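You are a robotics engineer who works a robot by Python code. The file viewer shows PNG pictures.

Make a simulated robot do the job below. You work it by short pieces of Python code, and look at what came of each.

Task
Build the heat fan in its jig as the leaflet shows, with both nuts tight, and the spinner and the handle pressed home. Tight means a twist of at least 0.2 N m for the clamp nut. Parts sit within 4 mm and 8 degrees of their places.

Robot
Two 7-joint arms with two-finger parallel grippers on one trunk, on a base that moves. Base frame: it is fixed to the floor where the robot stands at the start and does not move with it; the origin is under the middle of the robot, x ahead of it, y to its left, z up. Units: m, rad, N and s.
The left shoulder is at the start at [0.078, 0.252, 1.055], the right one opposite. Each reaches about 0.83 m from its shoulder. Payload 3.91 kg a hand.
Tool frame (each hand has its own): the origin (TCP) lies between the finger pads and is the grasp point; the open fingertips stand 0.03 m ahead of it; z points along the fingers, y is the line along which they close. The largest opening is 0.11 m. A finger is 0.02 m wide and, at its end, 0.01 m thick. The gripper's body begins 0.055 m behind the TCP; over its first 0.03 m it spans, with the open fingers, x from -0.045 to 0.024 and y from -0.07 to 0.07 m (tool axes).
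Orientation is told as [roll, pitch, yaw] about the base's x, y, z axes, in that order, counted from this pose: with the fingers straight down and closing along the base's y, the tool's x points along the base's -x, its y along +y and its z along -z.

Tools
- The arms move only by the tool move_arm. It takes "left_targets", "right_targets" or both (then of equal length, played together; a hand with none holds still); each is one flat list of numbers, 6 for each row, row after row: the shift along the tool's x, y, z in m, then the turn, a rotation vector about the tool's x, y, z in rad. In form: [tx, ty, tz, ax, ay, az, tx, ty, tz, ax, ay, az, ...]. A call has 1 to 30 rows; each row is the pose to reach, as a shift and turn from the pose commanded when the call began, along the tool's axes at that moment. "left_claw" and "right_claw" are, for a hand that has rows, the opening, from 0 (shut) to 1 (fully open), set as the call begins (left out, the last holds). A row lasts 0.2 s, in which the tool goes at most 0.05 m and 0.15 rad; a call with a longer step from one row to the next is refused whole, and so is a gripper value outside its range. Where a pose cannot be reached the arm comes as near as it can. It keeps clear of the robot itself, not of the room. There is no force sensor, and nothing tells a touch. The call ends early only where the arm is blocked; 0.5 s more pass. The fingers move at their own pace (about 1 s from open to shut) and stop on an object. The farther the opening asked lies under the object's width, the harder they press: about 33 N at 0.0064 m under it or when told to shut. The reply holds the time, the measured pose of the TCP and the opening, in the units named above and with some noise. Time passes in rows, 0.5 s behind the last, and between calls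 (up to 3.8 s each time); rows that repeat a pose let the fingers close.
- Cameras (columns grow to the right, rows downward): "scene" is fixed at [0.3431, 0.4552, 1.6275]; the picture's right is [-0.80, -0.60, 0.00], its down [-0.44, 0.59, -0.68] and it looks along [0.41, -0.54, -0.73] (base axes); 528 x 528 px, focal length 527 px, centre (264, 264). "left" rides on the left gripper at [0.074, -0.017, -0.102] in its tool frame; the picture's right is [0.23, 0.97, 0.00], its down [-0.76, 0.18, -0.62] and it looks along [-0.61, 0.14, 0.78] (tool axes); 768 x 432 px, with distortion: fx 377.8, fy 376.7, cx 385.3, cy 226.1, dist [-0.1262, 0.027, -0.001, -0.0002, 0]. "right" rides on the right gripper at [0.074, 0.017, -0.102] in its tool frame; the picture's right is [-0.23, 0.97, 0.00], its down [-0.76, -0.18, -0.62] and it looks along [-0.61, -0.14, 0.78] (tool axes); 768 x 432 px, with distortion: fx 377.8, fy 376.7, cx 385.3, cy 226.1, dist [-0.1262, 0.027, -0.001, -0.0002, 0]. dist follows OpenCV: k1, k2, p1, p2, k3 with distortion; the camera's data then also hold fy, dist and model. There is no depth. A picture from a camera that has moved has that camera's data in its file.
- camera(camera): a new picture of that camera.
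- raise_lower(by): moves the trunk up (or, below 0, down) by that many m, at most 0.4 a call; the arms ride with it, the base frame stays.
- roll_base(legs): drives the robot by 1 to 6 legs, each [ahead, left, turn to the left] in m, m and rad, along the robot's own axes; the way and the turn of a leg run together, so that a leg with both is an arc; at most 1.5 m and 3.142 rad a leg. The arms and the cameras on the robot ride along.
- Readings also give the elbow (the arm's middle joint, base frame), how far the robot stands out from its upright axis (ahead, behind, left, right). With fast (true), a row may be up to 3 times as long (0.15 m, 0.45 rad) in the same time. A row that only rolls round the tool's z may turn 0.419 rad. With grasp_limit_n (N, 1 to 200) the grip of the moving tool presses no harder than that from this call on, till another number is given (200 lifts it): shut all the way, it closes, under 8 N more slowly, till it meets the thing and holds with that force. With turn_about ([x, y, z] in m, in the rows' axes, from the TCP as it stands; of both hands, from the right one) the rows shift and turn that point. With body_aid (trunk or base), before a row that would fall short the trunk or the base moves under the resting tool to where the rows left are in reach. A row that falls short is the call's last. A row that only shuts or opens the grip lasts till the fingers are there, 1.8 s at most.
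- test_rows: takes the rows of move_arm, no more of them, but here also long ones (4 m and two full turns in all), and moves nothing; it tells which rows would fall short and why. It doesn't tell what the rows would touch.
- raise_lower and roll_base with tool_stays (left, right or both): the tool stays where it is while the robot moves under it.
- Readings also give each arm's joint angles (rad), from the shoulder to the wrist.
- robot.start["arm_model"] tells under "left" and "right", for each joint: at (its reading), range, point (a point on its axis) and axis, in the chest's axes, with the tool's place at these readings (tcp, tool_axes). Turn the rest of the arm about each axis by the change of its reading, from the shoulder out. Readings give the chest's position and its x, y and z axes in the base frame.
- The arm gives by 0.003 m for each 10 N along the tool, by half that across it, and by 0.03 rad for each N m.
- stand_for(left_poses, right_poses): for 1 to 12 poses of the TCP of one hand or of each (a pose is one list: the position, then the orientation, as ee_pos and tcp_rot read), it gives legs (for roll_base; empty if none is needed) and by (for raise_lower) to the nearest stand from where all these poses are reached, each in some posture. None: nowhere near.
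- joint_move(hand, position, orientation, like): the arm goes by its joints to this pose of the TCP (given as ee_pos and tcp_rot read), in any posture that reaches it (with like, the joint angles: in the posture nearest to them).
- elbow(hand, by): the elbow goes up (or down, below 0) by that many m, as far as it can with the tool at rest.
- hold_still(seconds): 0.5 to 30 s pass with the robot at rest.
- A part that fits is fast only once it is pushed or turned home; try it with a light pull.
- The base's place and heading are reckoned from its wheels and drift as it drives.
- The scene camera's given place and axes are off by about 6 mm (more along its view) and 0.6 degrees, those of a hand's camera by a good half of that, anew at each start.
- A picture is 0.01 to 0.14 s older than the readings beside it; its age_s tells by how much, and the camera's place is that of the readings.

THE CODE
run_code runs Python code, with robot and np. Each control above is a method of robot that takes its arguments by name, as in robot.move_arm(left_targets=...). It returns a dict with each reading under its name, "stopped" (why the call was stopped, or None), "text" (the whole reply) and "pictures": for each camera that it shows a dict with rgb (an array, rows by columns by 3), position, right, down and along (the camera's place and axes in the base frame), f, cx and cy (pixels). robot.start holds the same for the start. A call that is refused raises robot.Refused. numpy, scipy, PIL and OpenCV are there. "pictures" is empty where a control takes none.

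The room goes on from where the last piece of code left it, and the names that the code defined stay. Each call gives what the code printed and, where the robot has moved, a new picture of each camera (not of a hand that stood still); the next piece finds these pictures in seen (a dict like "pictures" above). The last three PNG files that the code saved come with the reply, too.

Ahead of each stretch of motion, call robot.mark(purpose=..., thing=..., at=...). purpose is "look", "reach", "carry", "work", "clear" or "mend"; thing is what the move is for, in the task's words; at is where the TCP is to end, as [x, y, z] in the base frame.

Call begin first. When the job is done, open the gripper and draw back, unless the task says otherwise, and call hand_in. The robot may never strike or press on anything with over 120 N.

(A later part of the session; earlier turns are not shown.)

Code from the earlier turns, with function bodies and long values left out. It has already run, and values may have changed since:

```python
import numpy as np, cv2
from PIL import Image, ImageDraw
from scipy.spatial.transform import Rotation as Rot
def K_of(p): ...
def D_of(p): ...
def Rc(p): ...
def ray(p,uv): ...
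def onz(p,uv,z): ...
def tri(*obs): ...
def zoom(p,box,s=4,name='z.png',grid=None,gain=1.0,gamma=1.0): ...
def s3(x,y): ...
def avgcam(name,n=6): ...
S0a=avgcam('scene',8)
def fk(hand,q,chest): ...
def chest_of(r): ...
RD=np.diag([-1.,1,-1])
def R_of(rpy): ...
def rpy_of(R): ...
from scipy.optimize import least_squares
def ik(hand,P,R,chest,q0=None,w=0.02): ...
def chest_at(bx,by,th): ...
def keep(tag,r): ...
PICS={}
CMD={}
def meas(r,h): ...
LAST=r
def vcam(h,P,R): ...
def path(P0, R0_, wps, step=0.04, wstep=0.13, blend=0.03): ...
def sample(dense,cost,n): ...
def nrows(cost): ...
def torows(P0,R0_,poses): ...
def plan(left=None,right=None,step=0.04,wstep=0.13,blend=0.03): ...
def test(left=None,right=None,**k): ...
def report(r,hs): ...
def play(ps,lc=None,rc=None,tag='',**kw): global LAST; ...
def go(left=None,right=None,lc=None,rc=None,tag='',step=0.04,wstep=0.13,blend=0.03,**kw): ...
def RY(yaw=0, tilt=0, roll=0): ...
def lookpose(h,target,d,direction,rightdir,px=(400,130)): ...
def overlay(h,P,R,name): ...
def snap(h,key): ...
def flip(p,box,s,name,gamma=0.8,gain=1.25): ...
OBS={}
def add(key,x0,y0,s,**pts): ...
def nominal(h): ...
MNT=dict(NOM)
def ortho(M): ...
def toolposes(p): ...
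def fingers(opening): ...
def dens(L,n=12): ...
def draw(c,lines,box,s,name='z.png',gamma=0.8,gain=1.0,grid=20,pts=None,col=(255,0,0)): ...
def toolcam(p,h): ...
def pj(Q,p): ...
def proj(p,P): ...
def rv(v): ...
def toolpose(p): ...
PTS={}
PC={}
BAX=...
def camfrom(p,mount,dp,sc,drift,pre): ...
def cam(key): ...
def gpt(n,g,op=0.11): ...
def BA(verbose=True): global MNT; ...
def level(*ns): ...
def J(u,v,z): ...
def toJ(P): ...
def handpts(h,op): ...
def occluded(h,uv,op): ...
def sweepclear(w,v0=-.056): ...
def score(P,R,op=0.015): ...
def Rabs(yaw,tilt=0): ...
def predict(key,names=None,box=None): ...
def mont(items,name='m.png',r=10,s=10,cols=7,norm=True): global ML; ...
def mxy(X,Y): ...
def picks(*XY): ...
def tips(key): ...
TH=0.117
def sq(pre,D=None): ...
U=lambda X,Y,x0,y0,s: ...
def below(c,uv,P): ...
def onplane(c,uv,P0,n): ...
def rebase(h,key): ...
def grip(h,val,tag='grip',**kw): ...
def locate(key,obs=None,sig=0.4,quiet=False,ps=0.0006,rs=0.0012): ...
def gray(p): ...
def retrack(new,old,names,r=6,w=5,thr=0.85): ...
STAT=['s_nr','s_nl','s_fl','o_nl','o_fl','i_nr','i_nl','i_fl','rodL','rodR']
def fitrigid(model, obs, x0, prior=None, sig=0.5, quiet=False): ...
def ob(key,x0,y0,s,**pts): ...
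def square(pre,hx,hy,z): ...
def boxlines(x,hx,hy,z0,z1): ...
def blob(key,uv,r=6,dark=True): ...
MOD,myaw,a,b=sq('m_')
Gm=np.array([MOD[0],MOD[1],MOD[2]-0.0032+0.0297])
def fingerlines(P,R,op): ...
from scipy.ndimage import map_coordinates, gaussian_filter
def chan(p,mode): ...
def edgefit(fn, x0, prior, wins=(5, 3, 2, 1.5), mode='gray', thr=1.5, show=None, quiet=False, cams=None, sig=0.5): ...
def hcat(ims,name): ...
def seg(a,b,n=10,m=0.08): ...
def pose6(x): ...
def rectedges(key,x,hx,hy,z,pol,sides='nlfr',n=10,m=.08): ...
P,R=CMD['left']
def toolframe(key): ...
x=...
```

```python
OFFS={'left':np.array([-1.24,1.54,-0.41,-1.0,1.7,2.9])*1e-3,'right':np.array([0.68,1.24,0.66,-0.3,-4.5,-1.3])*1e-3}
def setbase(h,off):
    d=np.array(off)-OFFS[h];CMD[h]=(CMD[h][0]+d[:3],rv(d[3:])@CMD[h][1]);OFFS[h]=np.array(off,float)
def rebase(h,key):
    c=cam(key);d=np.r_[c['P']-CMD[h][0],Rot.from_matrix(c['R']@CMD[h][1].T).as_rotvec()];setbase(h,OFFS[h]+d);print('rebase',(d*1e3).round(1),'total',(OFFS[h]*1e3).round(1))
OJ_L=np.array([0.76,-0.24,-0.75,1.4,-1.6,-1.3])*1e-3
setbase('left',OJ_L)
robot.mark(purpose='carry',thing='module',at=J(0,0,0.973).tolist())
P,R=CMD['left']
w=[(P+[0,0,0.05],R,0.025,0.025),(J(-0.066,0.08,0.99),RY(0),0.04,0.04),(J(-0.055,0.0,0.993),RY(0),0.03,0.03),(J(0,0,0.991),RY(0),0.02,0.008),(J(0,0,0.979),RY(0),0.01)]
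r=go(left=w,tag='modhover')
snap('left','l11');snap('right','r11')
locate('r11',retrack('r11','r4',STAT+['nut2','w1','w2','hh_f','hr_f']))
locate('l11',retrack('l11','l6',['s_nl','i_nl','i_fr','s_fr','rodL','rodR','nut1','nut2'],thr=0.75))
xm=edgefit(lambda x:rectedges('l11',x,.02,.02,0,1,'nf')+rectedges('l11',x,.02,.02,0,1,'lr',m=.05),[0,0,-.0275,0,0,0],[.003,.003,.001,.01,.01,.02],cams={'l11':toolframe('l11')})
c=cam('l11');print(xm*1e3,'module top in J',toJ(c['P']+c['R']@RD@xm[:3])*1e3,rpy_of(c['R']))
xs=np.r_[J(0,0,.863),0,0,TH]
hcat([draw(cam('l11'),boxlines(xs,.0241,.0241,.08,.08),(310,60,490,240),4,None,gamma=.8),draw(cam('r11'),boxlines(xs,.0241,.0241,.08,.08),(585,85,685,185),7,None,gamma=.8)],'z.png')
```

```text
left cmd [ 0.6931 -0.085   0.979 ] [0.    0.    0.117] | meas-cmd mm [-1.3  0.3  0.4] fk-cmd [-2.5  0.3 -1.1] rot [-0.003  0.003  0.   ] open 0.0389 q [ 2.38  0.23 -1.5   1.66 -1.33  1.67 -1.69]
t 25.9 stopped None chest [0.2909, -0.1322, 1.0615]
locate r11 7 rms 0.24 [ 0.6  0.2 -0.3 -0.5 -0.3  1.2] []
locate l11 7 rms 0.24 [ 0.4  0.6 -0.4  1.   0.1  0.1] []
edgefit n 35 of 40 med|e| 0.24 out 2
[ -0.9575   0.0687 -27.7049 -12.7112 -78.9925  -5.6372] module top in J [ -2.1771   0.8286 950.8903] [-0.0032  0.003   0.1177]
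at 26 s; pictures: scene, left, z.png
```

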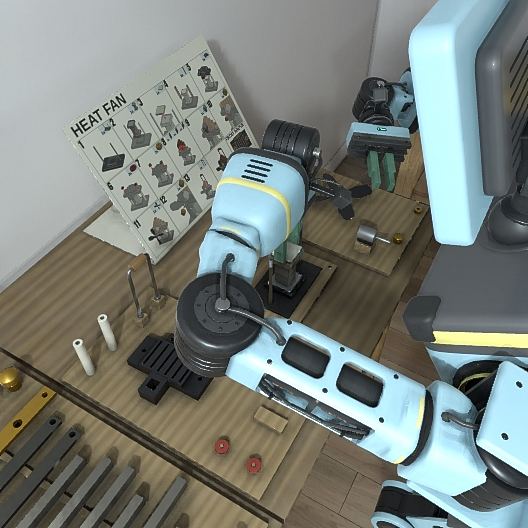

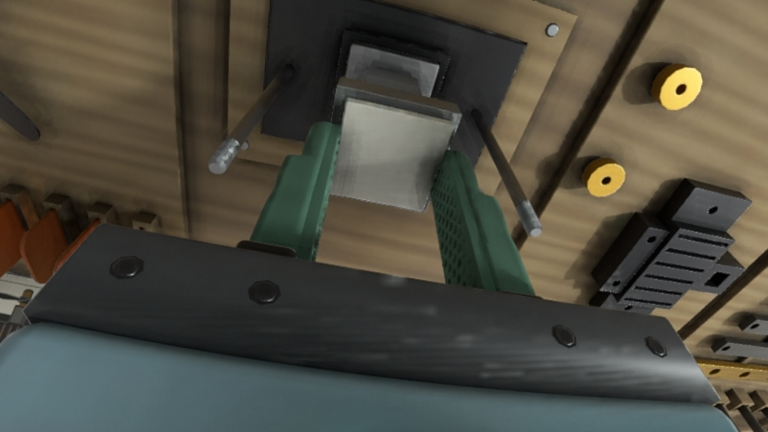

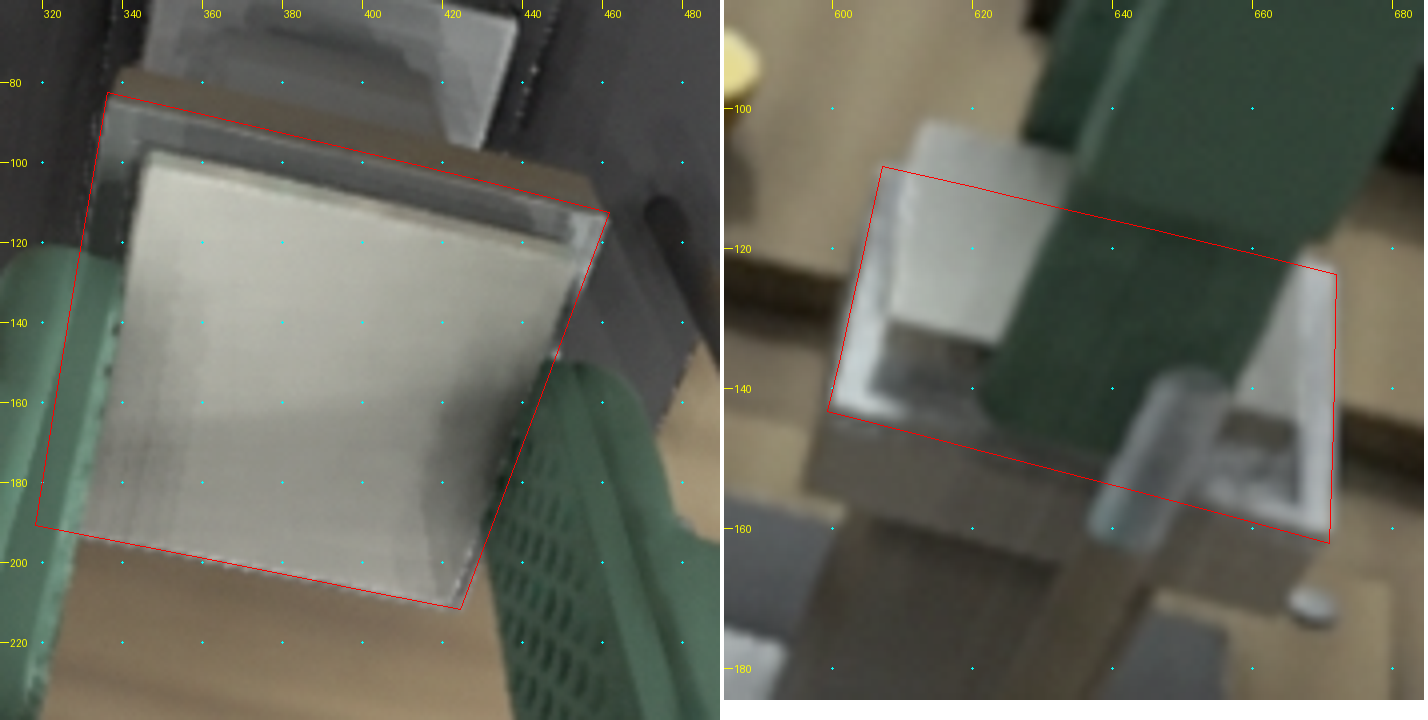

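```python
xm=np.array([-0.00022,-0.00007,-0.0275])
rebase('left','l11');P,R=CMD['left']
top=toJ(P+R@RD@xm);print(top*1e3)
Rt=RY(0.0);d=J(0,-0.0001,0)-(Rt@RD@xm);d[2]=0
r=go(left=[(d+[0,0,P[2]-0.002],Rt,0.002,0),(d+[0,0,0.9732],Rt,0.002)],tag='modseat')
snap('left','l12');snap('right','r12')
locate('r12',retrack('r12','r4',STAT+['nut2','w1','w2','hh_f','hr_f']))
locate('l12',retrack('l12','l6',['s_nl','i_nl','i_fr','s_fr','rodL','rodR','nut1','nut2'],thr=0.75))
c=cam('l12');print('module top in J',toJ(c['P']+c['R']@RD@xm[:3])*1e3,rpy_of(c['R']))
hcat([draw(cam('l12'),[],(310,60,490,240),4,None,gamma=.8),draw(cam('r12'),[],(585,85,685,185),7,None,gamma=.8)],'z.png')
```

```text
rebase [-1.2  0.7 -0.4 -3.6  2.6  0.7] total [-0.5  0.5 -1.2 -2.2  1.  -0.6]
[ -1.439    0.6912 951.0934]
left cmd [ 0.6933 -0.085   0.9732] [0.    0.    0.117] | meas-cmd mm [ 1.6 -0.6  0.7] fk-cmd [-0.8 -0.5 -0.5] rot [ 0.003 -0.006  0.003] open 0.0389 q [ 2.37  0.23 -1.51  1.66 -1.34  1.66 -1.69]
t 26.7 stopped None chest [0.2909, -0.1322, 1.0615]
locate r12 7 rms 0.18 [ 0.5  0.3 -0.2 -0.6 -0.2  0.9] []
locate l12 7 rms 0.17 [ 0.1 -0.1  0.1  0.1  0.1 -0.5] []
module top in J [  0.5064  -0.3719 946.3238] [ 0.0021 -0.0046  0.1184]
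at 27 s; pictures: scene, left, z.png
```

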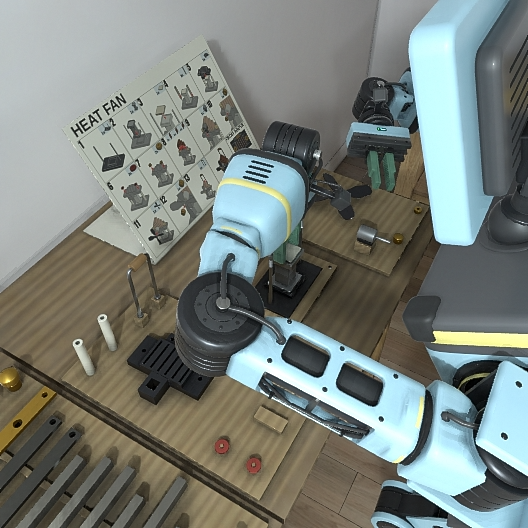

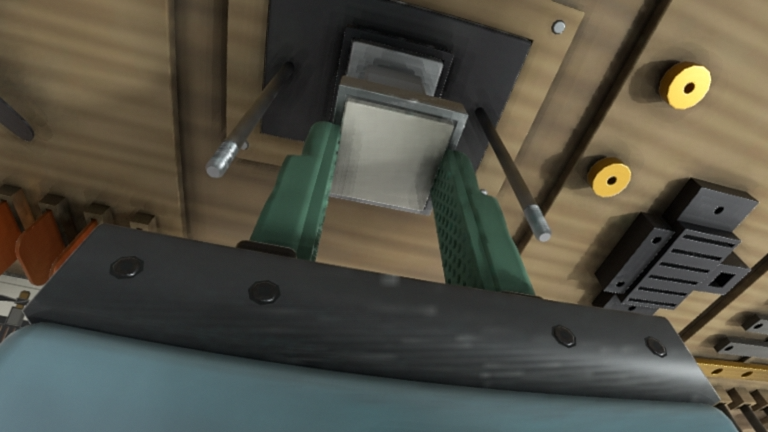

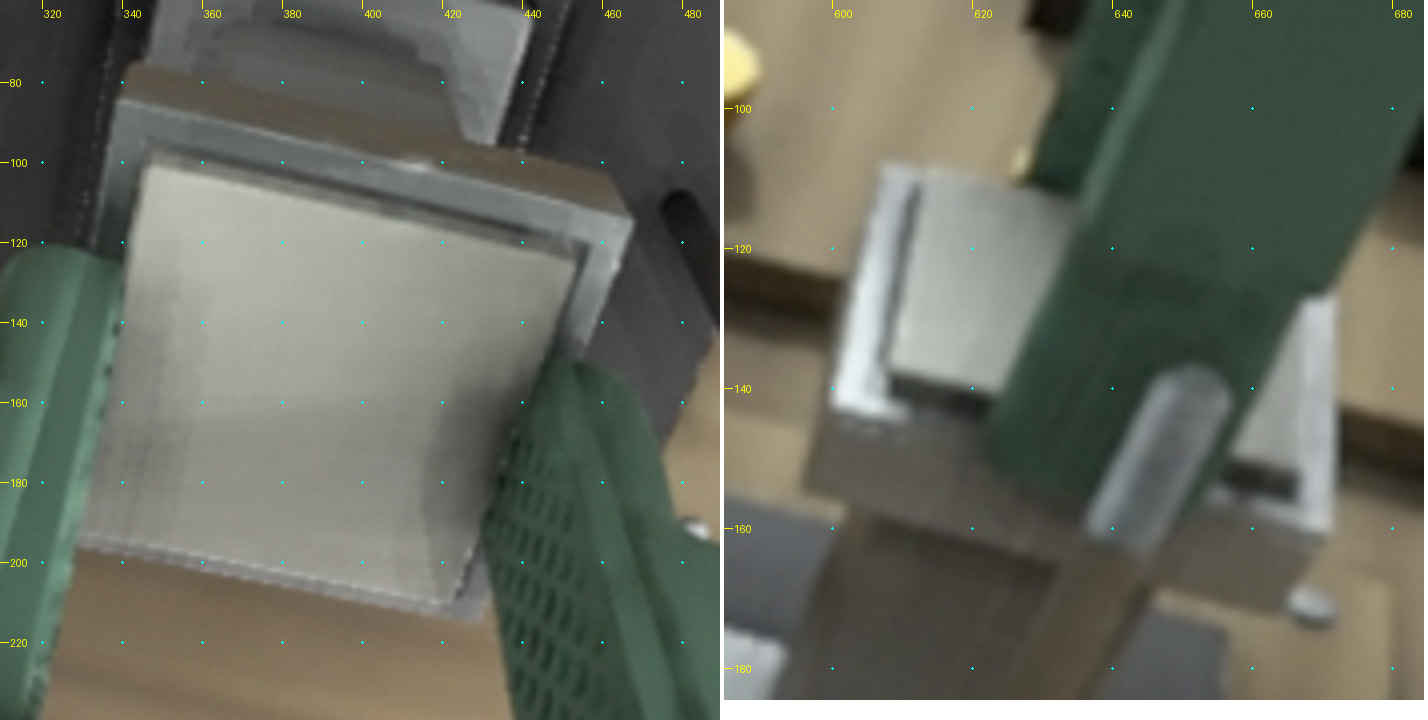

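```python
robot.mark(purpose='clear',thing='module',at=J(0,0,0.974).tolist())
r=grip('left',0.47)
snap('left','l13');snap('right','r13')
locate('r13',retrack('r13','r4',STAT+['nut2','w1','w2','hh_f','hr_f']))
locate('l13',retrack('l13','l6',['s_nl','i_nl','i_fr','s_fr','rodL','rodR','nut1','nut2'],thr=0.75))
xs=np.r_[J(0,0,.945),0,0,TH]
hcat([draw(cam('l13'),boxlines(xs,.02,.02,0,0),(310,60,490,240),4,None,gamma=.8),draw(cam('r13'),boxlines(xs,.02,.02,0,0),(585,85,685,185),7,None,gamma=.8)],'z.png')
zoom(S0a,(60,240,180,390),8,'z2.png',grid=20,gamma=.8)
zoom(PICS['l1'],(370,225,510,305),8,'z3.png',grid=20,gamma=.8)
```

```text
left cmd [ 0.6933 -0.085   0.9732] [0.    0.    0.117] | meas-cmd mm [ 1.6 -0.6  0.6] fk-cmd [-0.7 -0.4 -0.5] rot [ 0.003 -0.006  0.003] open 0.0519 q [ 2.37  0.23 -1.51  1.66 -1.34  1.66 -1.69]
t 27.3 stopped None chest [0.2909, -0.1322, 1.0615]
locate r13 7 rms 0.2 [ 0.6  0.2 -0.2 -0.5 -0.3  1. ] []
locate l13 8 rms 0.16 [ 0.2 -0.   0.1 -0.5  1.  -0.2] []
at 27 s; pictures: scene, left, z.png, z2.png, z3.png
```

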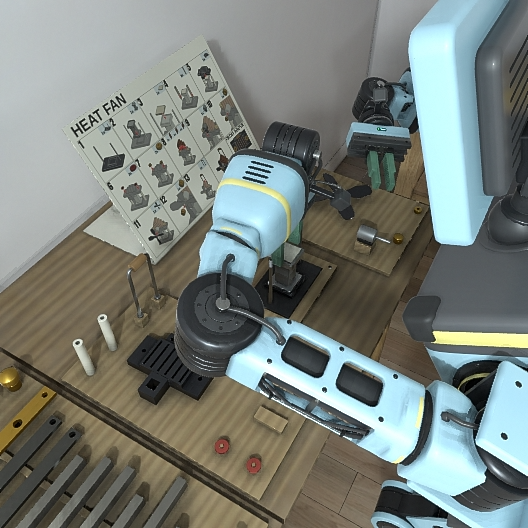

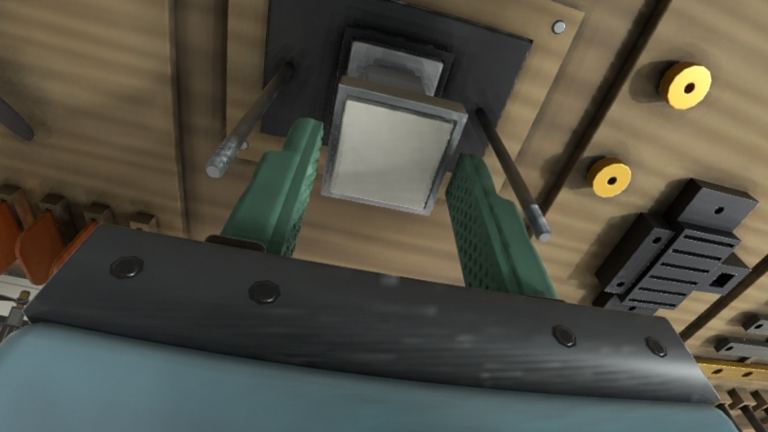

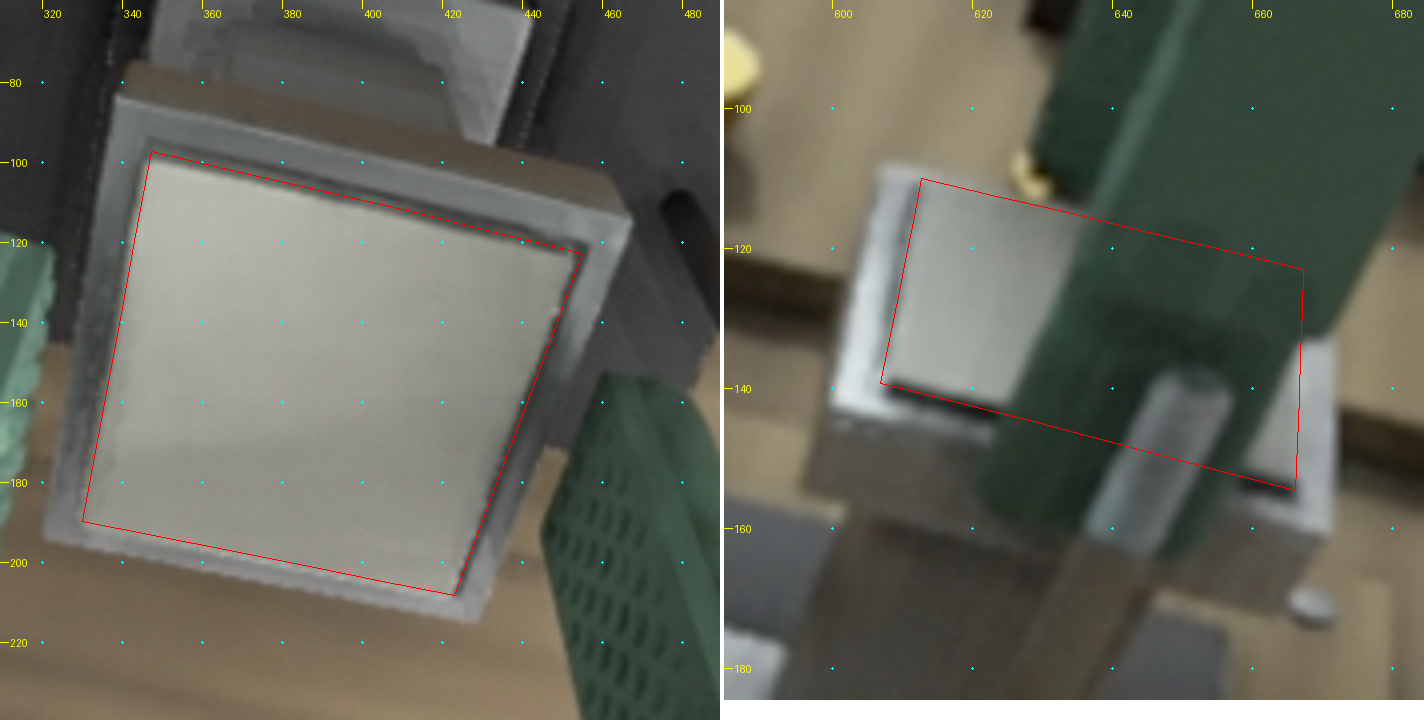

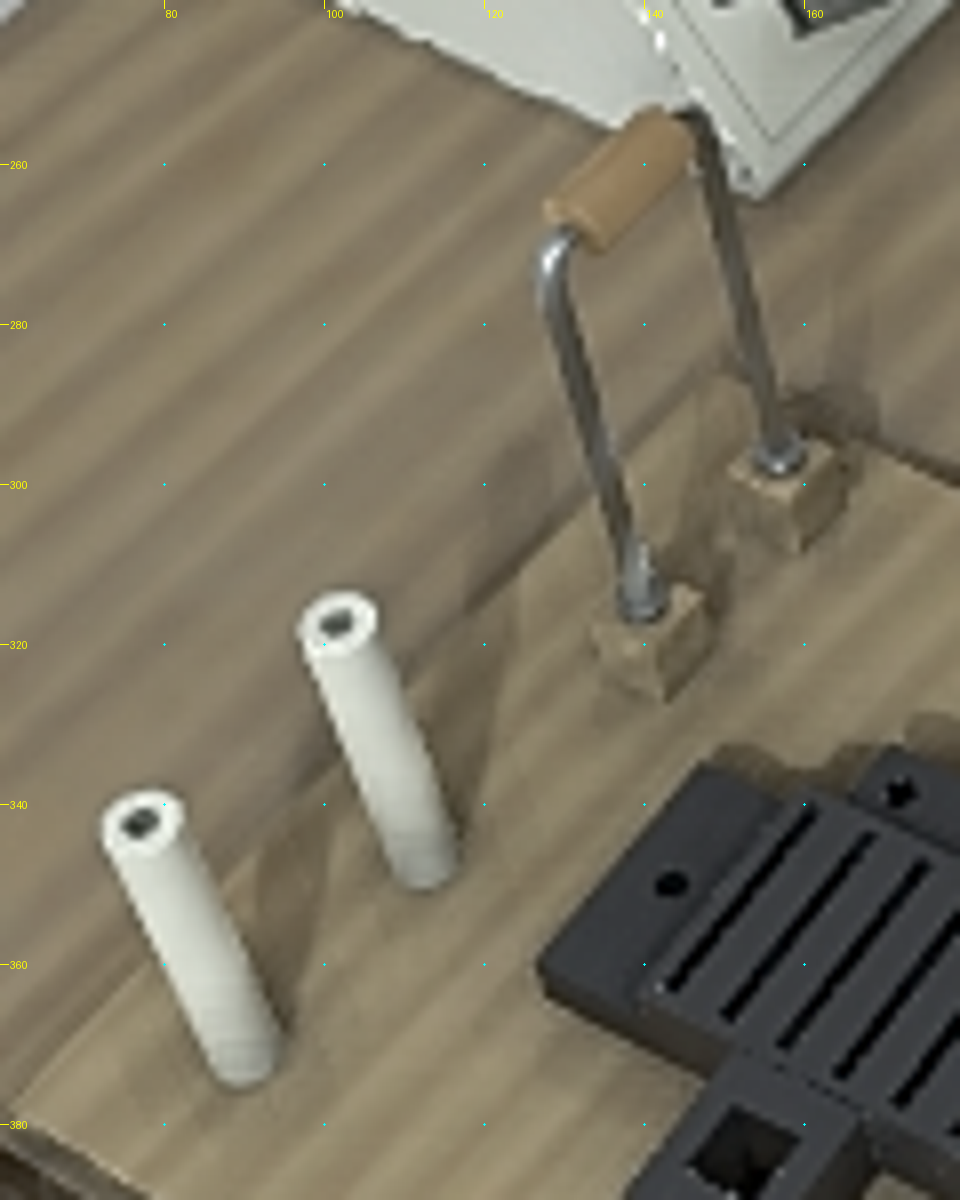

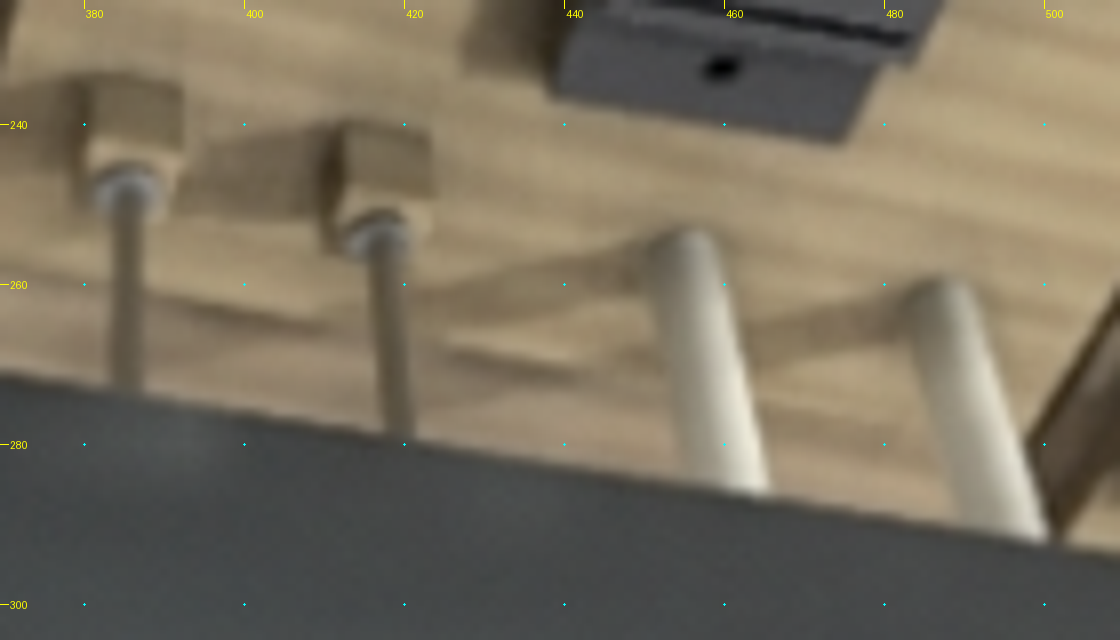

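```python
c=cam('s0');Z=lambda X,Y:U(X,Y,60,240,8)
SP={}
for n,b,t in(('sp1',(243,1052),(141,822)),('sp2',(421,856),(336,622))):
    B=onz(c,Z(*b),0.8603);print(n,B,'top z',below(c,Z(*t),B),'at .942',onz(c,Z(*t),0.9423));SP[n]=onz(c,Z(*t),0.9423)
print('l1 bases',onz(cam('l1'),U(940,300,370,225,8),.8603),onz(cam('l1'),U(683,252,370,225,8),.8603))
H1=tri((c,Z(643,600)),(cam('l1'),U(381,236,370,225,8)));H2=tri((c,Z(781,455)),(cam('l1'),U(129,190,370,225,8)));print(H1,H2)
Hm=(H1[0]+H2[0])/2;print('grip z',below(c,Z(625,178),Hm))
for n in SP:
    for tilt in(0,0.15,0.3):
        q,e,er,mg,el=ik('left',SP[n]+[0,0,0.04],RY(0,tilt),chest_of(LAST),LAST['left_joint angles']);print(n,tilt,q.round(2),round(e,4),round(mg,2))
for tilt in(0,0.15,0.3):
    q,e,er,mg,el=ik('left',J(0,-.056,1.08),RY(0,tilt),chest_of(LAST),LAST['left_joint angles']);print('rodR',tilt,q.round(2),round(e,4),round(mg,2))
```

```text
sp1 [0.8406 0.263  0.8603] top z 0.943672687243335 at .942 [0.8413 0.262  0.9423]
sp2 [0.8472 0.2082 0.8603] top z 0.9433169395836353 at .942 [0.8477 0.2073 0.9423]
l1 bases [0.8391 0.2621 0.8603] [0.8452 0.2074 0.8603]
(array([0.8439, 0.1409, 0.8819]), [0.0001, 0.0001]) (array([0.849 , 0.0934, 0.8819]), [0.0005, 0.0005])
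grip z 0.995346002528628
sp1 0 [ 2.44  0.58 -1.76  0.97 -1.35  1.69 -2.77] 0.0 0.23
sp1 0.15 [ 2.41  0.69 -1.67  1.17 -1.47  1.58 -2.66] 0.0 0.34
sp1 0.3 [ 2.39  0.78 -1.62  1.35 -1.59  1.48 -2.58] 0.0 0.43
sp2 0 [ 2.45  0.5  -1.78  1.01 -1.31  1.66 -2.66] 0.0 0.34
sp2 0.15 [ 2.42  0.61 -1.69  1.2  -1.46  1.57 -2.55] 0.0 0.44
sp2 0.3 [ 2.39  0.69 -1.62  1.37 -1.59  1.48 -2.46] 0.0 0.53
rodR 0 [ 2.65  0.02 -1.56  1.32 -1.08  1.71 -1.81] 0.0 0.29
rodR 0.15 [ 2.64  0.05 -1.51  1.44 -1.24  1.69 -1.73] 0.0 0.32
rodR 0.3 [ 2.63  0.07 -1.48  1.55 -1.38  1.68 -1.65] 0.0 0.33
at 27 s; pictures: none, as the robot has not moved
```

```python
SP={'sp1':np.array([0.8402,0.2621,0.9433]),'sp2':np.array([0.8465,0.2075,0.9433])}
robot.mark(purpose='reach',thing='spacer',at=(SP['sp2']+[0,0,0.014]).tolist())
setbase('left',np.zeros(6))
w=[(J(0,0,1.03),RY(0),0.025,0.015),(J(0.10,0.26,1.035),RY(0),0.045,0.05),(SP['sp2']+[0,0,0.06],RY(0),0.03,0.012),(SP['sp2']+[0,0,0.048],RY(0),0.02)]
ps=plan(left=w);print([(toJ(P)*1e3).round().tolist() for P,R in ps['left']])
r=play(ps,lc=0.30,tag='sp2pre')
snap('left','l14');snap('right','r14')
def circ(P,R,r,z=0,a0=0,a1=2*np.pi,n=24):
    a=np.linspace(a0,a1,n,endpoint=(a1-a0<6.2));return np.array(P)+np.c_[r*np.cos(a),r*np.sin(a),np.full(n,z)]@R.T
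I3=np.eye(3)
def closed(L): return np.r_[L,L[:1]]
draw(cam('l14'),[closed(circ(SP[n],I3,.0075,z)) for n in SP for z in(0,-.083)],(200,20,600,260),4,gamma=.8)
```

```text
[[0.0, -0.0, 989.0], [0.0, -0.0, 1013.0], [8.0, 20.0, 1030.0], [23.0, 60.0, 1031.0], [39.0, 100.0, 1032.0], [54.0, 140.0, 1033.0], [69.0, 180.0, 1033.0], [85.0, 220.0, 1034.0], [107.0, 251.0, 1031.0], [135.0, 265.0, 1022.0], [162.0, 269.0, 1012.0], [185.0, 272.0, 1001.0], [186.0, 273.0, 991.0]]
left cmd [0.8465 0.2075 0.9913] [0.    0.    0.117] | meas-cmd mm [ 0.1  2.3 -1.3] fk-cmd [-0.5  2.1 -0.7] rot [-0.003  0.002  0.001] open 0.0328 q [ 2.37  0.52 -1.59  1.   -1.45  1.76 -2.65]
t 30.3 stopped None chest [0.2908, -0.132, 1.0646]
at 30 s; pictures: scene, left, z.png
```

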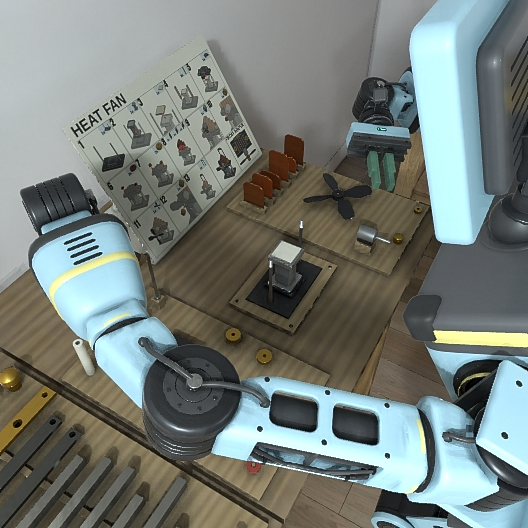

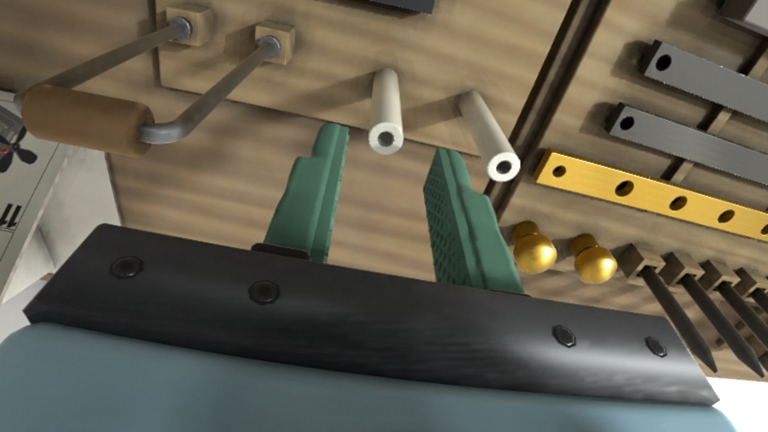

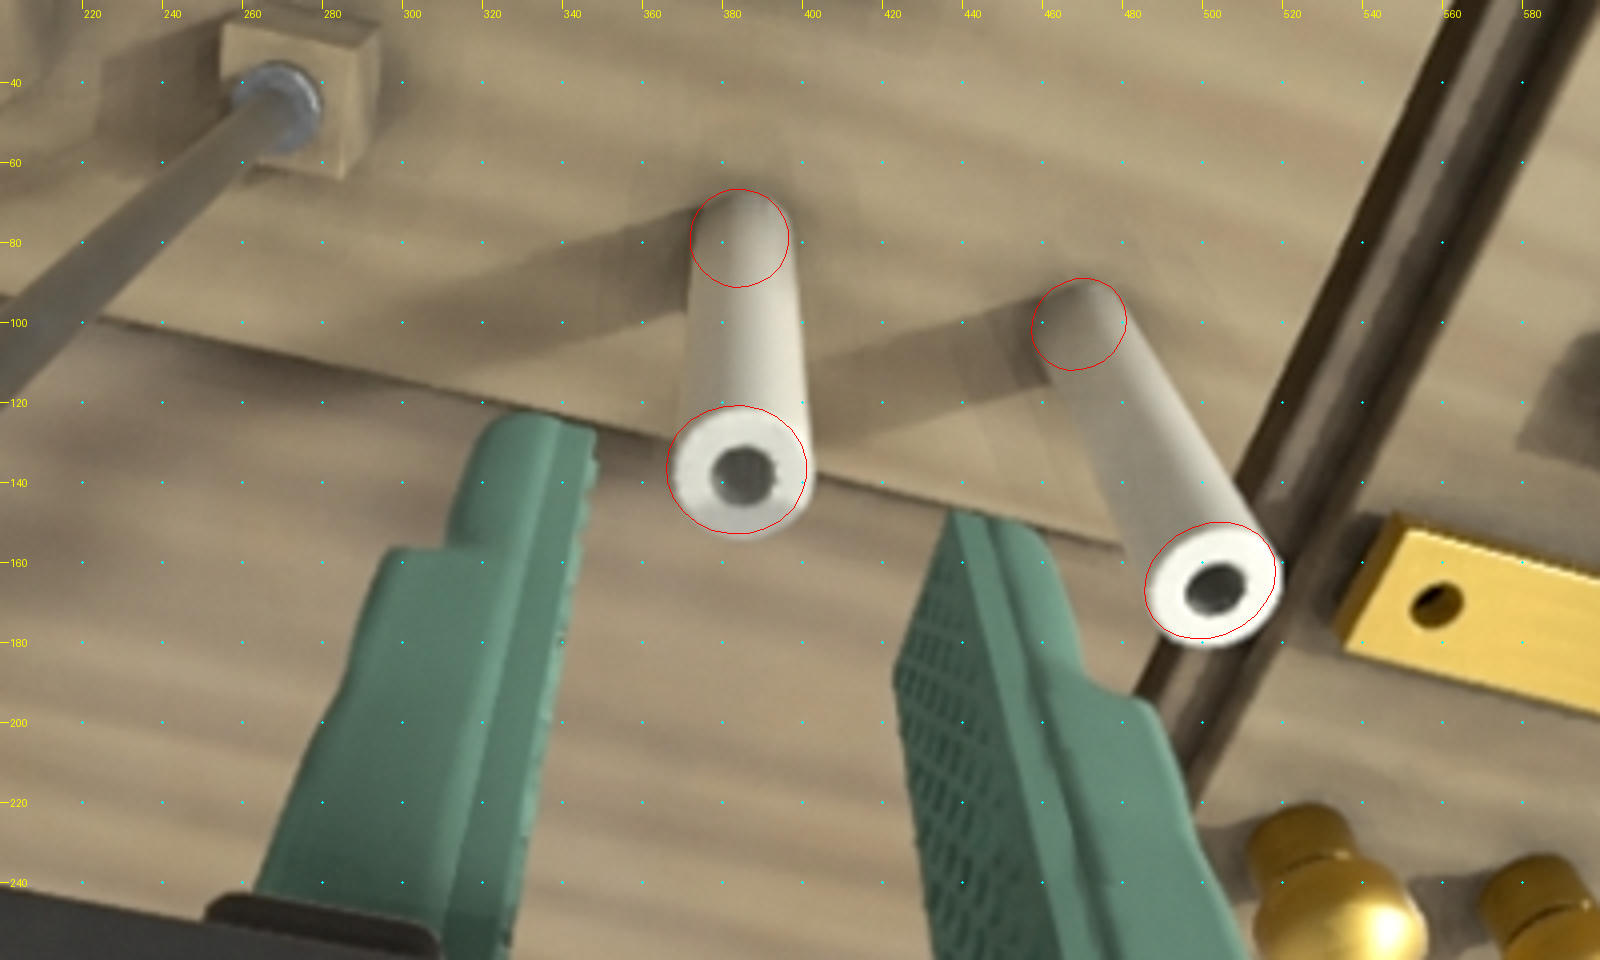

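```python
def silh(c,A,B,r,n=10,m=.08):
    A=np.array(A,float);B=np.array(B,float);ax=(B-A)/np.linalg.norm(B-A);v=c['position']-A;v-=ax*(v@ax);d=np.linalg.norm(v);v/=d;w=np.cross(ax,v)
    return [seg(A+o,B+o,n,m) for o in(r*(r/d*v+s*np.sqrt(1-(r/d)**2)*w) for s in(1,-1))]
def fitsp(key,P0,show=None):
    c=cam(key)
    def fn(x):
        T=x[:3];B=np.r_[x[:2],0.8603];v=c['position']-T;a=np.arctan2(v[1],v[0])
        return [(key,circ(T,I3,x[4]),0),(key,circ(T,I3,x[3],0,a+1.9,a+2*np.pi-1.9,12),0),(key,circ(B,I3,x[3],0,a-1.2,a+1.2,10),0)]+[(key,s,0) for s in silh(c,B,T,x[3])]
    return edgefit(fn,[*P0,.0075,.0034],[.002,.002,.002,.0005,.0005],mode='rgb',wins=(3,2,1.5),show=show)
for n in SP:
    x=fitsp('l14',SP[n],show=n+'.png');print(n,x);SP[n]=x[:3]
```

```text
edgefit n 63 of 66 med|e| 0.12 out 1
sp1 [0.8406 0.2629 0.944  0.0074 0.0034]
edgefit n 65 of 66 med|e| 0.15 out 1
sp2 [0.8467 0.2084 0.9436 0.0074 0.0035]
at 30 s; pictures: sp1.png, sp2.png
```

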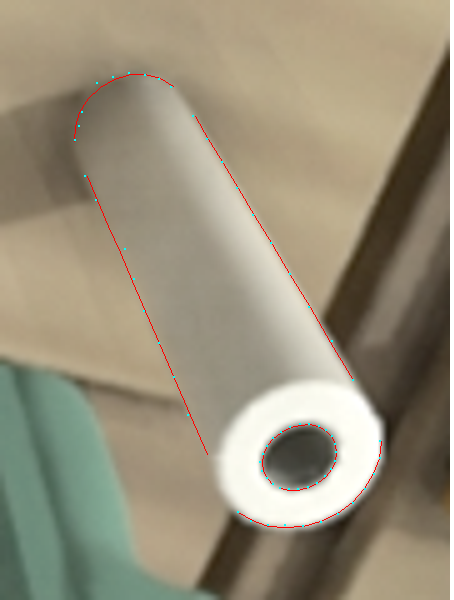

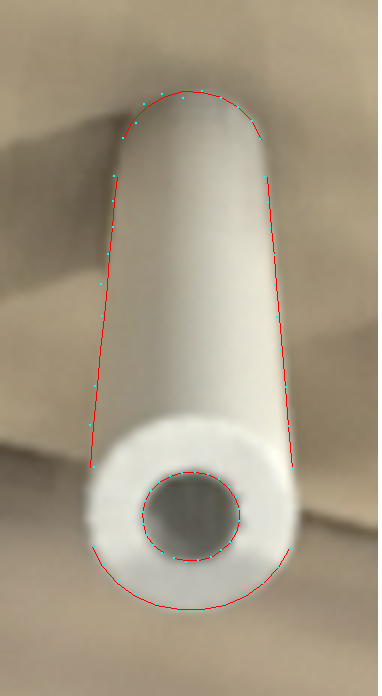

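```python
rebase('left','l14')
Gs=SP['sp2']+[0,0,0.013]
r=go(left=[(Gs,RY(0))],step=0.018,tag='sp2down')
r=grip('left',0.0)
snap('left','l15')
def heldsp(key,show='z.png',L=0.083,x0=None):
    c=toolframe(key)
    def fn(x):
        R=Rot.from_euler('xyz',[x[3],x[4],0]).as_matrix();T=x[:3];B=T-R[:,2]*L;a=np.arctan2(c['position'][1],c['position'][0])
        return [(key,circ(T,R,.00345),0),(key,circ(T,R,.0074,0,-0.7,0.7,8),0),(key,circ(B,R,.0074,0,a-1.2,a+1.2,10),0)]+[(key,s,0) for s in silh(c,B,B+(T-B)*0.7,.0074)]
    x=edgefit(fn,x0 if x0 is not None else [0,0,-.013,0,0],[.002,.002,.001,.02,.02],mode='rgb',wins=(4,3,2,1.5),show=show,cams={key:c})
    R=Rot.from_euler('xyz',[x[3],x[4],0]).as_matrix();print('top',x[:3]*1e3,'tilt',x[3:],'bottom',(x[:3]-R[:,2]*L)*1e3);return x,x[:3]-R[:,2]*L
xs2,b2=heldsp('l15')
```

```text
rebase [ 0.4  2.1 -1.  -3.   2.4  1.3] total [ 0.4  2.1 -1.  -3.   2.4  1.3]
left cmd [0.8467 0.2084 0.9566] [0.    0.    0.117] | meas-cmd mm [-0.3 -0.4 -1.3] fk-cmd [-0.4 -1.1 -0.6] rot [ 0.003 -0.005  0.001] open 0.0328 q [ 2.31  0.54 -1.6   1.07 -1.48  1.7  -2.62]
t 31.1 stopped None chest [0.291, -0.132, 1.0646]
left cmd [0.8467 0.2084 0.9566] [0.    0.    0.117] | meas-cmd mm [-0.1 -0.7  0. ] fk-cmd [-0.5 -1.1 -0.5] rot [ 0.005 -0.004  0.001] open 0.0137 q [ 2.31  0.54 -1.6   1.07 -1.48  1.7  -2.62]
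t 31.6 stopped None chest [0.2909, -0.132, 1.0646]
edgefit n 59 of 62 med|e| 0.23 out 6
top [ -0.2256  -0.1782 -12.8077] tilt [0.0033 0.0079] bottom [ -0.8785   0.099  -95.8047]
at 32 s; pictures: scene, left, z.png
```

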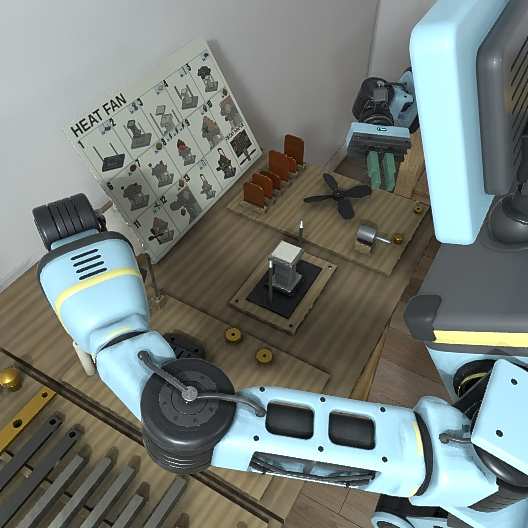

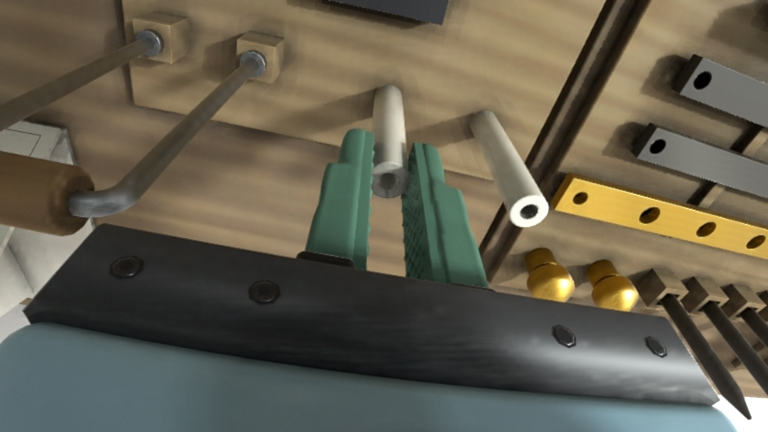

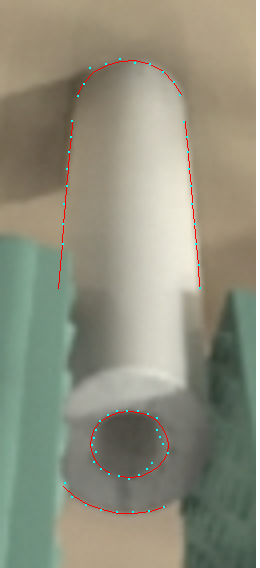

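```python
RODR=J(0.0001,-0.0559,0.9768);RODL=J(0.0001,0.0560,0.9768)
robot.mark(purpose='carry',thing='spacer',at=[*RODR[:2],0.959])
setbase('left',np.array([0.3,0.1,-0.9,0,-1,0])*1e-3)
P,R=CMD['left']
Hs=RODR+[0,0,0.005]-RY(0)@RD@b2
w=[(P+[0,0,0.05],R,0.025,0.025),(J(0.11,0.245,1.075),RY(0),0.045,0.05),(J(0.01,0.03,1.105),RY(0),0.045,0.04),(Hs+[0,0,0.022],RY(0),0.03,0.012),(Hs,RY(0),0.012)]
ps=plan(left=w);print([(toJ(P)*1e3).round().tolist() for P,R in ps['left']])
r=play(ps,tag='sp2hover')
snap('left','l16');snap('right','r16')
STAT=['s_nr','s_nl','s_fl','o_nl','o_fl','i_nr','i_nl','i_fl','rodL','rodR','nut2','w1','w2','hh_f','hr_f','hr_n']
locate('r16',retrack('r16','r4',STAT))
c=cam('l16');B=c['P']+c['R']@RD@b2;print('bottom J',toJ(B)*1e3)
ls=[closed(circ(B,I3,.0074)),closed(circ(RODR,I3,.0021))]
hcat([draw(cam('l16'),ls,(340,20,440,160),6,None,gamma=.8),draw(cam('r16'),ls,(615,40,735,180),6,None,gamma=.8)],'z.png')
mont([(k,uv,k+' '+n) for k in('l16',) for n,uv in predict(k,['s_nr','s_nl','s_fl','s_fr','i_nr','i_nl','i_fl','i_fr','nut1','nut2','rodL','hr_n','hh_n']).items()])
```

```text
[[186.0, 271.0, 971.0], [184.0, 271.0, 997.0], [163.0, 263.0, 1027.0], [132.0, 251.0, 1055.0], [104.0, 225.0, 1075.0], [83.0, 188.0, 1083.0], [65.0, 149.0, 1088.0], [47.0, 109.0, 1094.0], [29.0, 70.0, 1099.0], [14.0, 33.0, 1103.0], [7.0, 0.0, 1103.0], [4.0, -29.0, 1101.0], [1.0, -54.0, 1096.0], [1.0, -56.0, 1083.0], [1.0, -56.0, 1078.0]]
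left cmd [ 0.7006 -0.1405  1.0776] [0.    0.    0.117] | meas-cmd mm [-0.3 -0.5  0.3] fk-cmd [-0.3 -0.4 -0.2] rot [-0.001  0.002  0.002] open 0.0136 q [ 2.62  0.03 -1.54  1.34 -1.11  1.72 -1.79]
t 35.0 stopped None chest [0.2908, -0.1329, 1.0668]
locate r16 10 rms 0.25 [ 0.4  0.1 -0.2 -0.6 -0.1  1.6] []
bottom J [ -0.1095 -56.0561 981.8118]
at 35 s; pictures: scene, left, z.png, m.png
```

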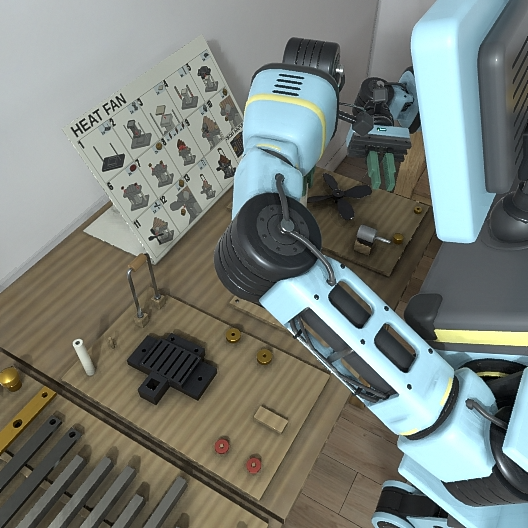

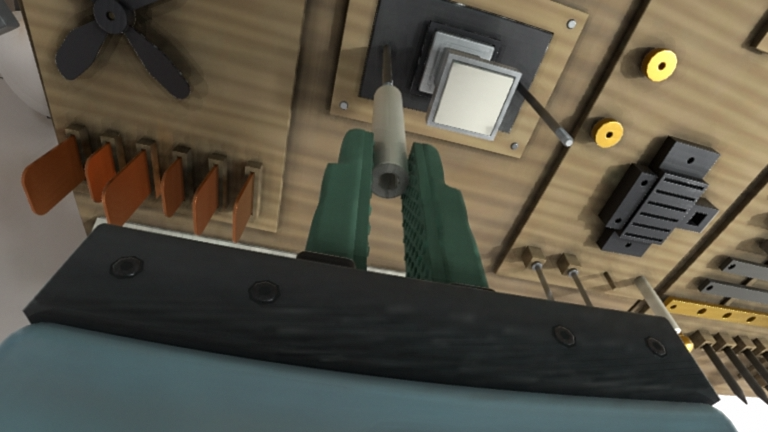

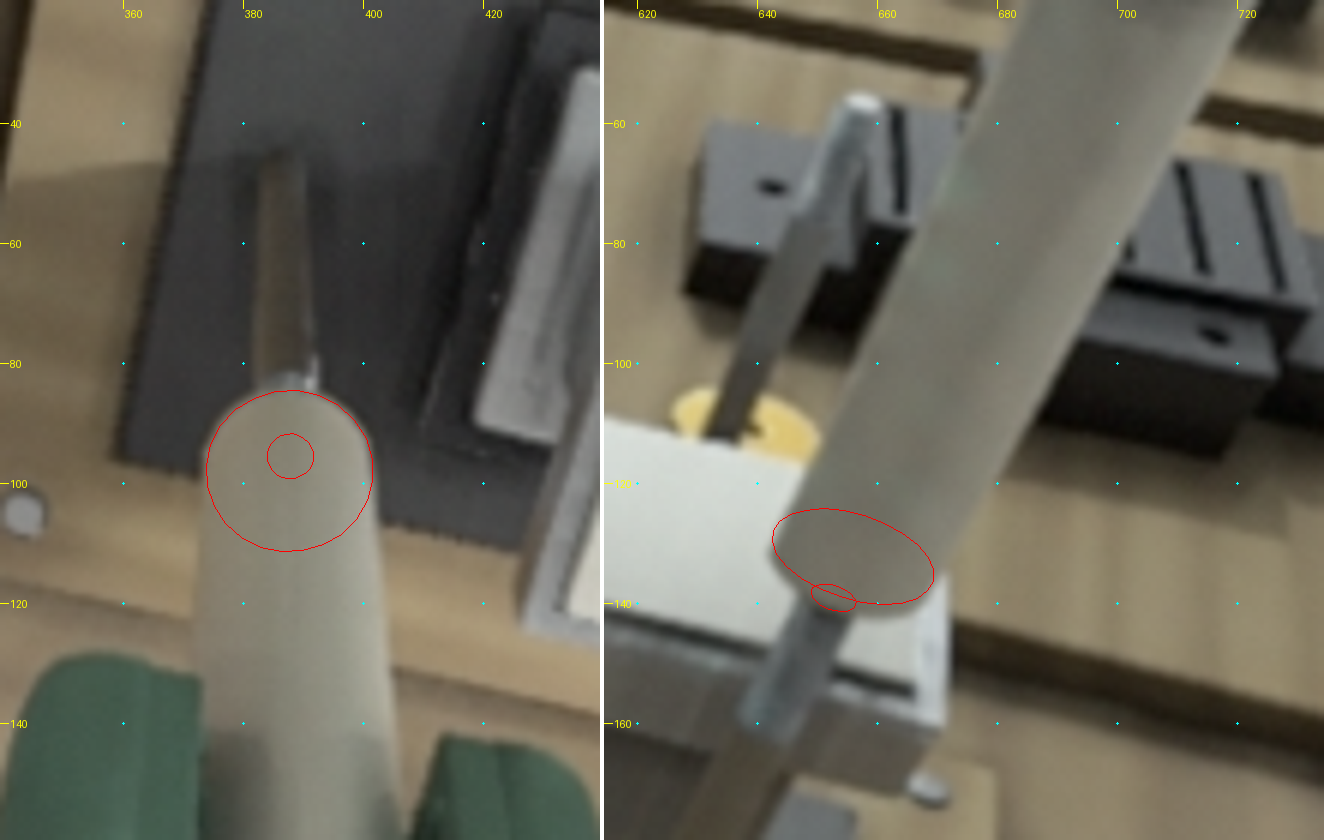

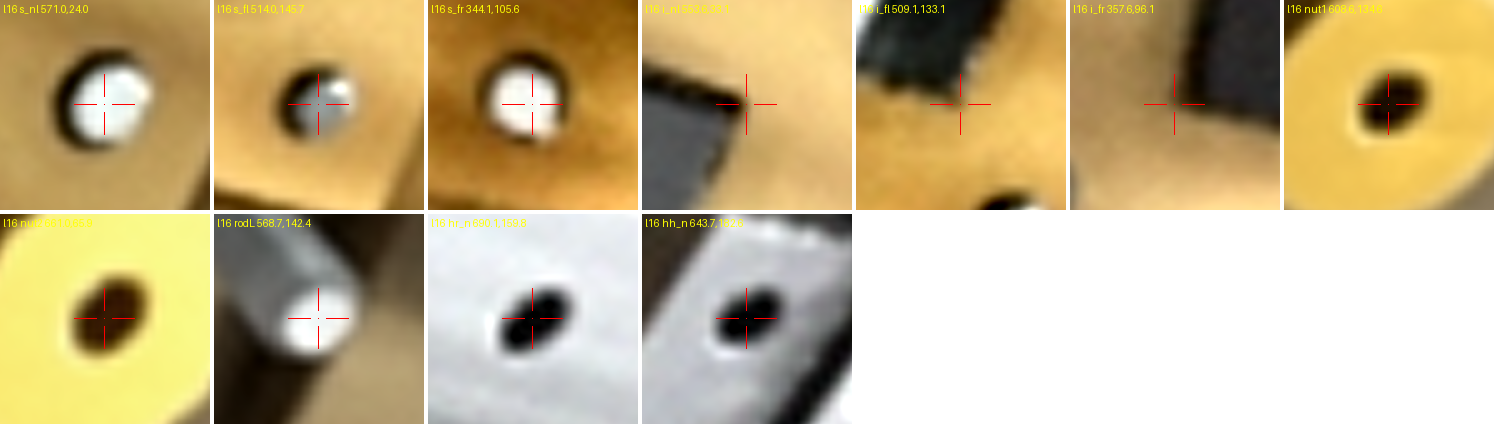

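```python
picks((106,102),(317,104),(525,102),(748,106),(957,104),(1175,107),(1392,101),(109,316),(318,321),(535,321),(749,317))
locate('l16')
def fitsprod(kl,kr,B0,ROD,show='z.png',L=0.06):
    cl,cr=cam(kl),cam(kr)
    def fn(x):
        B=x[:3];T=B+L*np.array([x[3],x[4],1]);o=[]
        for k,c in((kl,cl),(kr,cr)):
            v=c['position']-B;a=np.arctan2(v[1],v[0])
            o+=[(k,circ(B,I3,.0074,0,a-1.3,a+1.3,14),0)]+[(k,s,0) for s in silh(c,B,T,.0074,12)]
            Rd=np.r_[x[5:7],ROD[2]]
            o+=[(k,s,0) for s in silh(c,Rd-[0,0,.045 if k==kl else .006],Rd-[0,0,.09 if k==kl else .05],x[7],10)]
        return o
    x=edgefit(fn,[*B0,0,0,*ROD[:2],.003],[.002,.002,.002,.02,.02,.001,.001,.0003],mode='rgb',wins=(3,2,1.5),show=show)
    print('bottom',toJ(x[:3])*1e3,'lean',x[3:5],'rod',toJ(np.r_[x[5:7],0])*1e3,x[7]);return x
x=fitsprod('l16','r16',B,RODR)
```

```text
locate l16 11 rms 0.22 [ 0.   0.2 -0.4 -0.1 -0.5 -0.2] []
edgefit n 103 of 116 med|e| 0.16 out 9
bottom [  0.1818 -55.8946 980.1628] lean [0.0133 0.0047] rod [ -0.2074 -56.2378   0.    ] 0.003099578637203489
at 35 s; pictures: z.png
```

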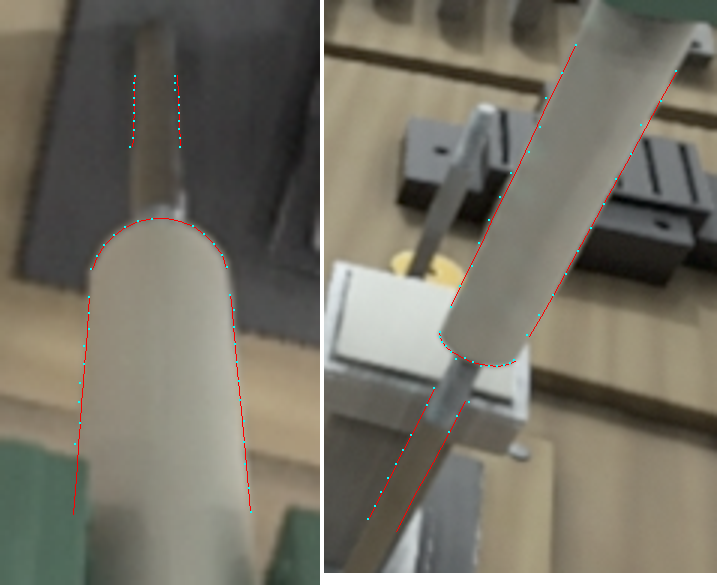

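```python
P,R=CMD['left']
def slide(x,zend,press=0.0):
    P,R=CMD['left'];B=x[:3];d=np.r_[x[5:7]-B[:2],0]
    Rr=rv(np.cross([x[3],x[4],1],[0,0,1])*0.8)
    P1=B+d+Rr@(P-B);R1=Rr@R;dz=B[2]-zend+press
    return [(P1-[0,0,0.001],R1,0.003,0),(P1-[0,0,0.010],R1,0.005,0),(P1-[0,0,dz-0.006],R1,0.022,0),(P1-[0,0,dz],R1,0.006,0)]
r=go(left=slide(x,0.8633),tag='sp2slide')
snap('left','l17');snap('right','r17')
locate('r17',retrack('r17','r4',STAT))
hcat([zoom(PICS['l17'],(330,60,460,220),5,None,gamma=.7),draw(cam('r17'),[closed(circ(RODR*[1,1,0]+[0,0,.9465],I3,.0074))],(570,100,700,260),5,None,gamma=.7)],'z.png')
```

```text
left cmd [ 0.6992 -0.1413  0.9607] [ 0.002 -0.011  0.117] | meas-cmd mm [ 0.7 -0.6  1.3] fk-cmd [0.5 0.  2.2] rot [0.001 0.004 0.002] open 0.0136 q [ 2.46  0.06 -1.66  1.52 -1.25  1.52 -1.7 ]
t 37.3 stopped None chest [0.2915, -0.132, 1.0663]
locate r17 6 rms 0.23 [ 0.   0.1 -0.4 -1.1 -0.1  0.1] []
at 37 s; pictures: scene, left, z.png
```

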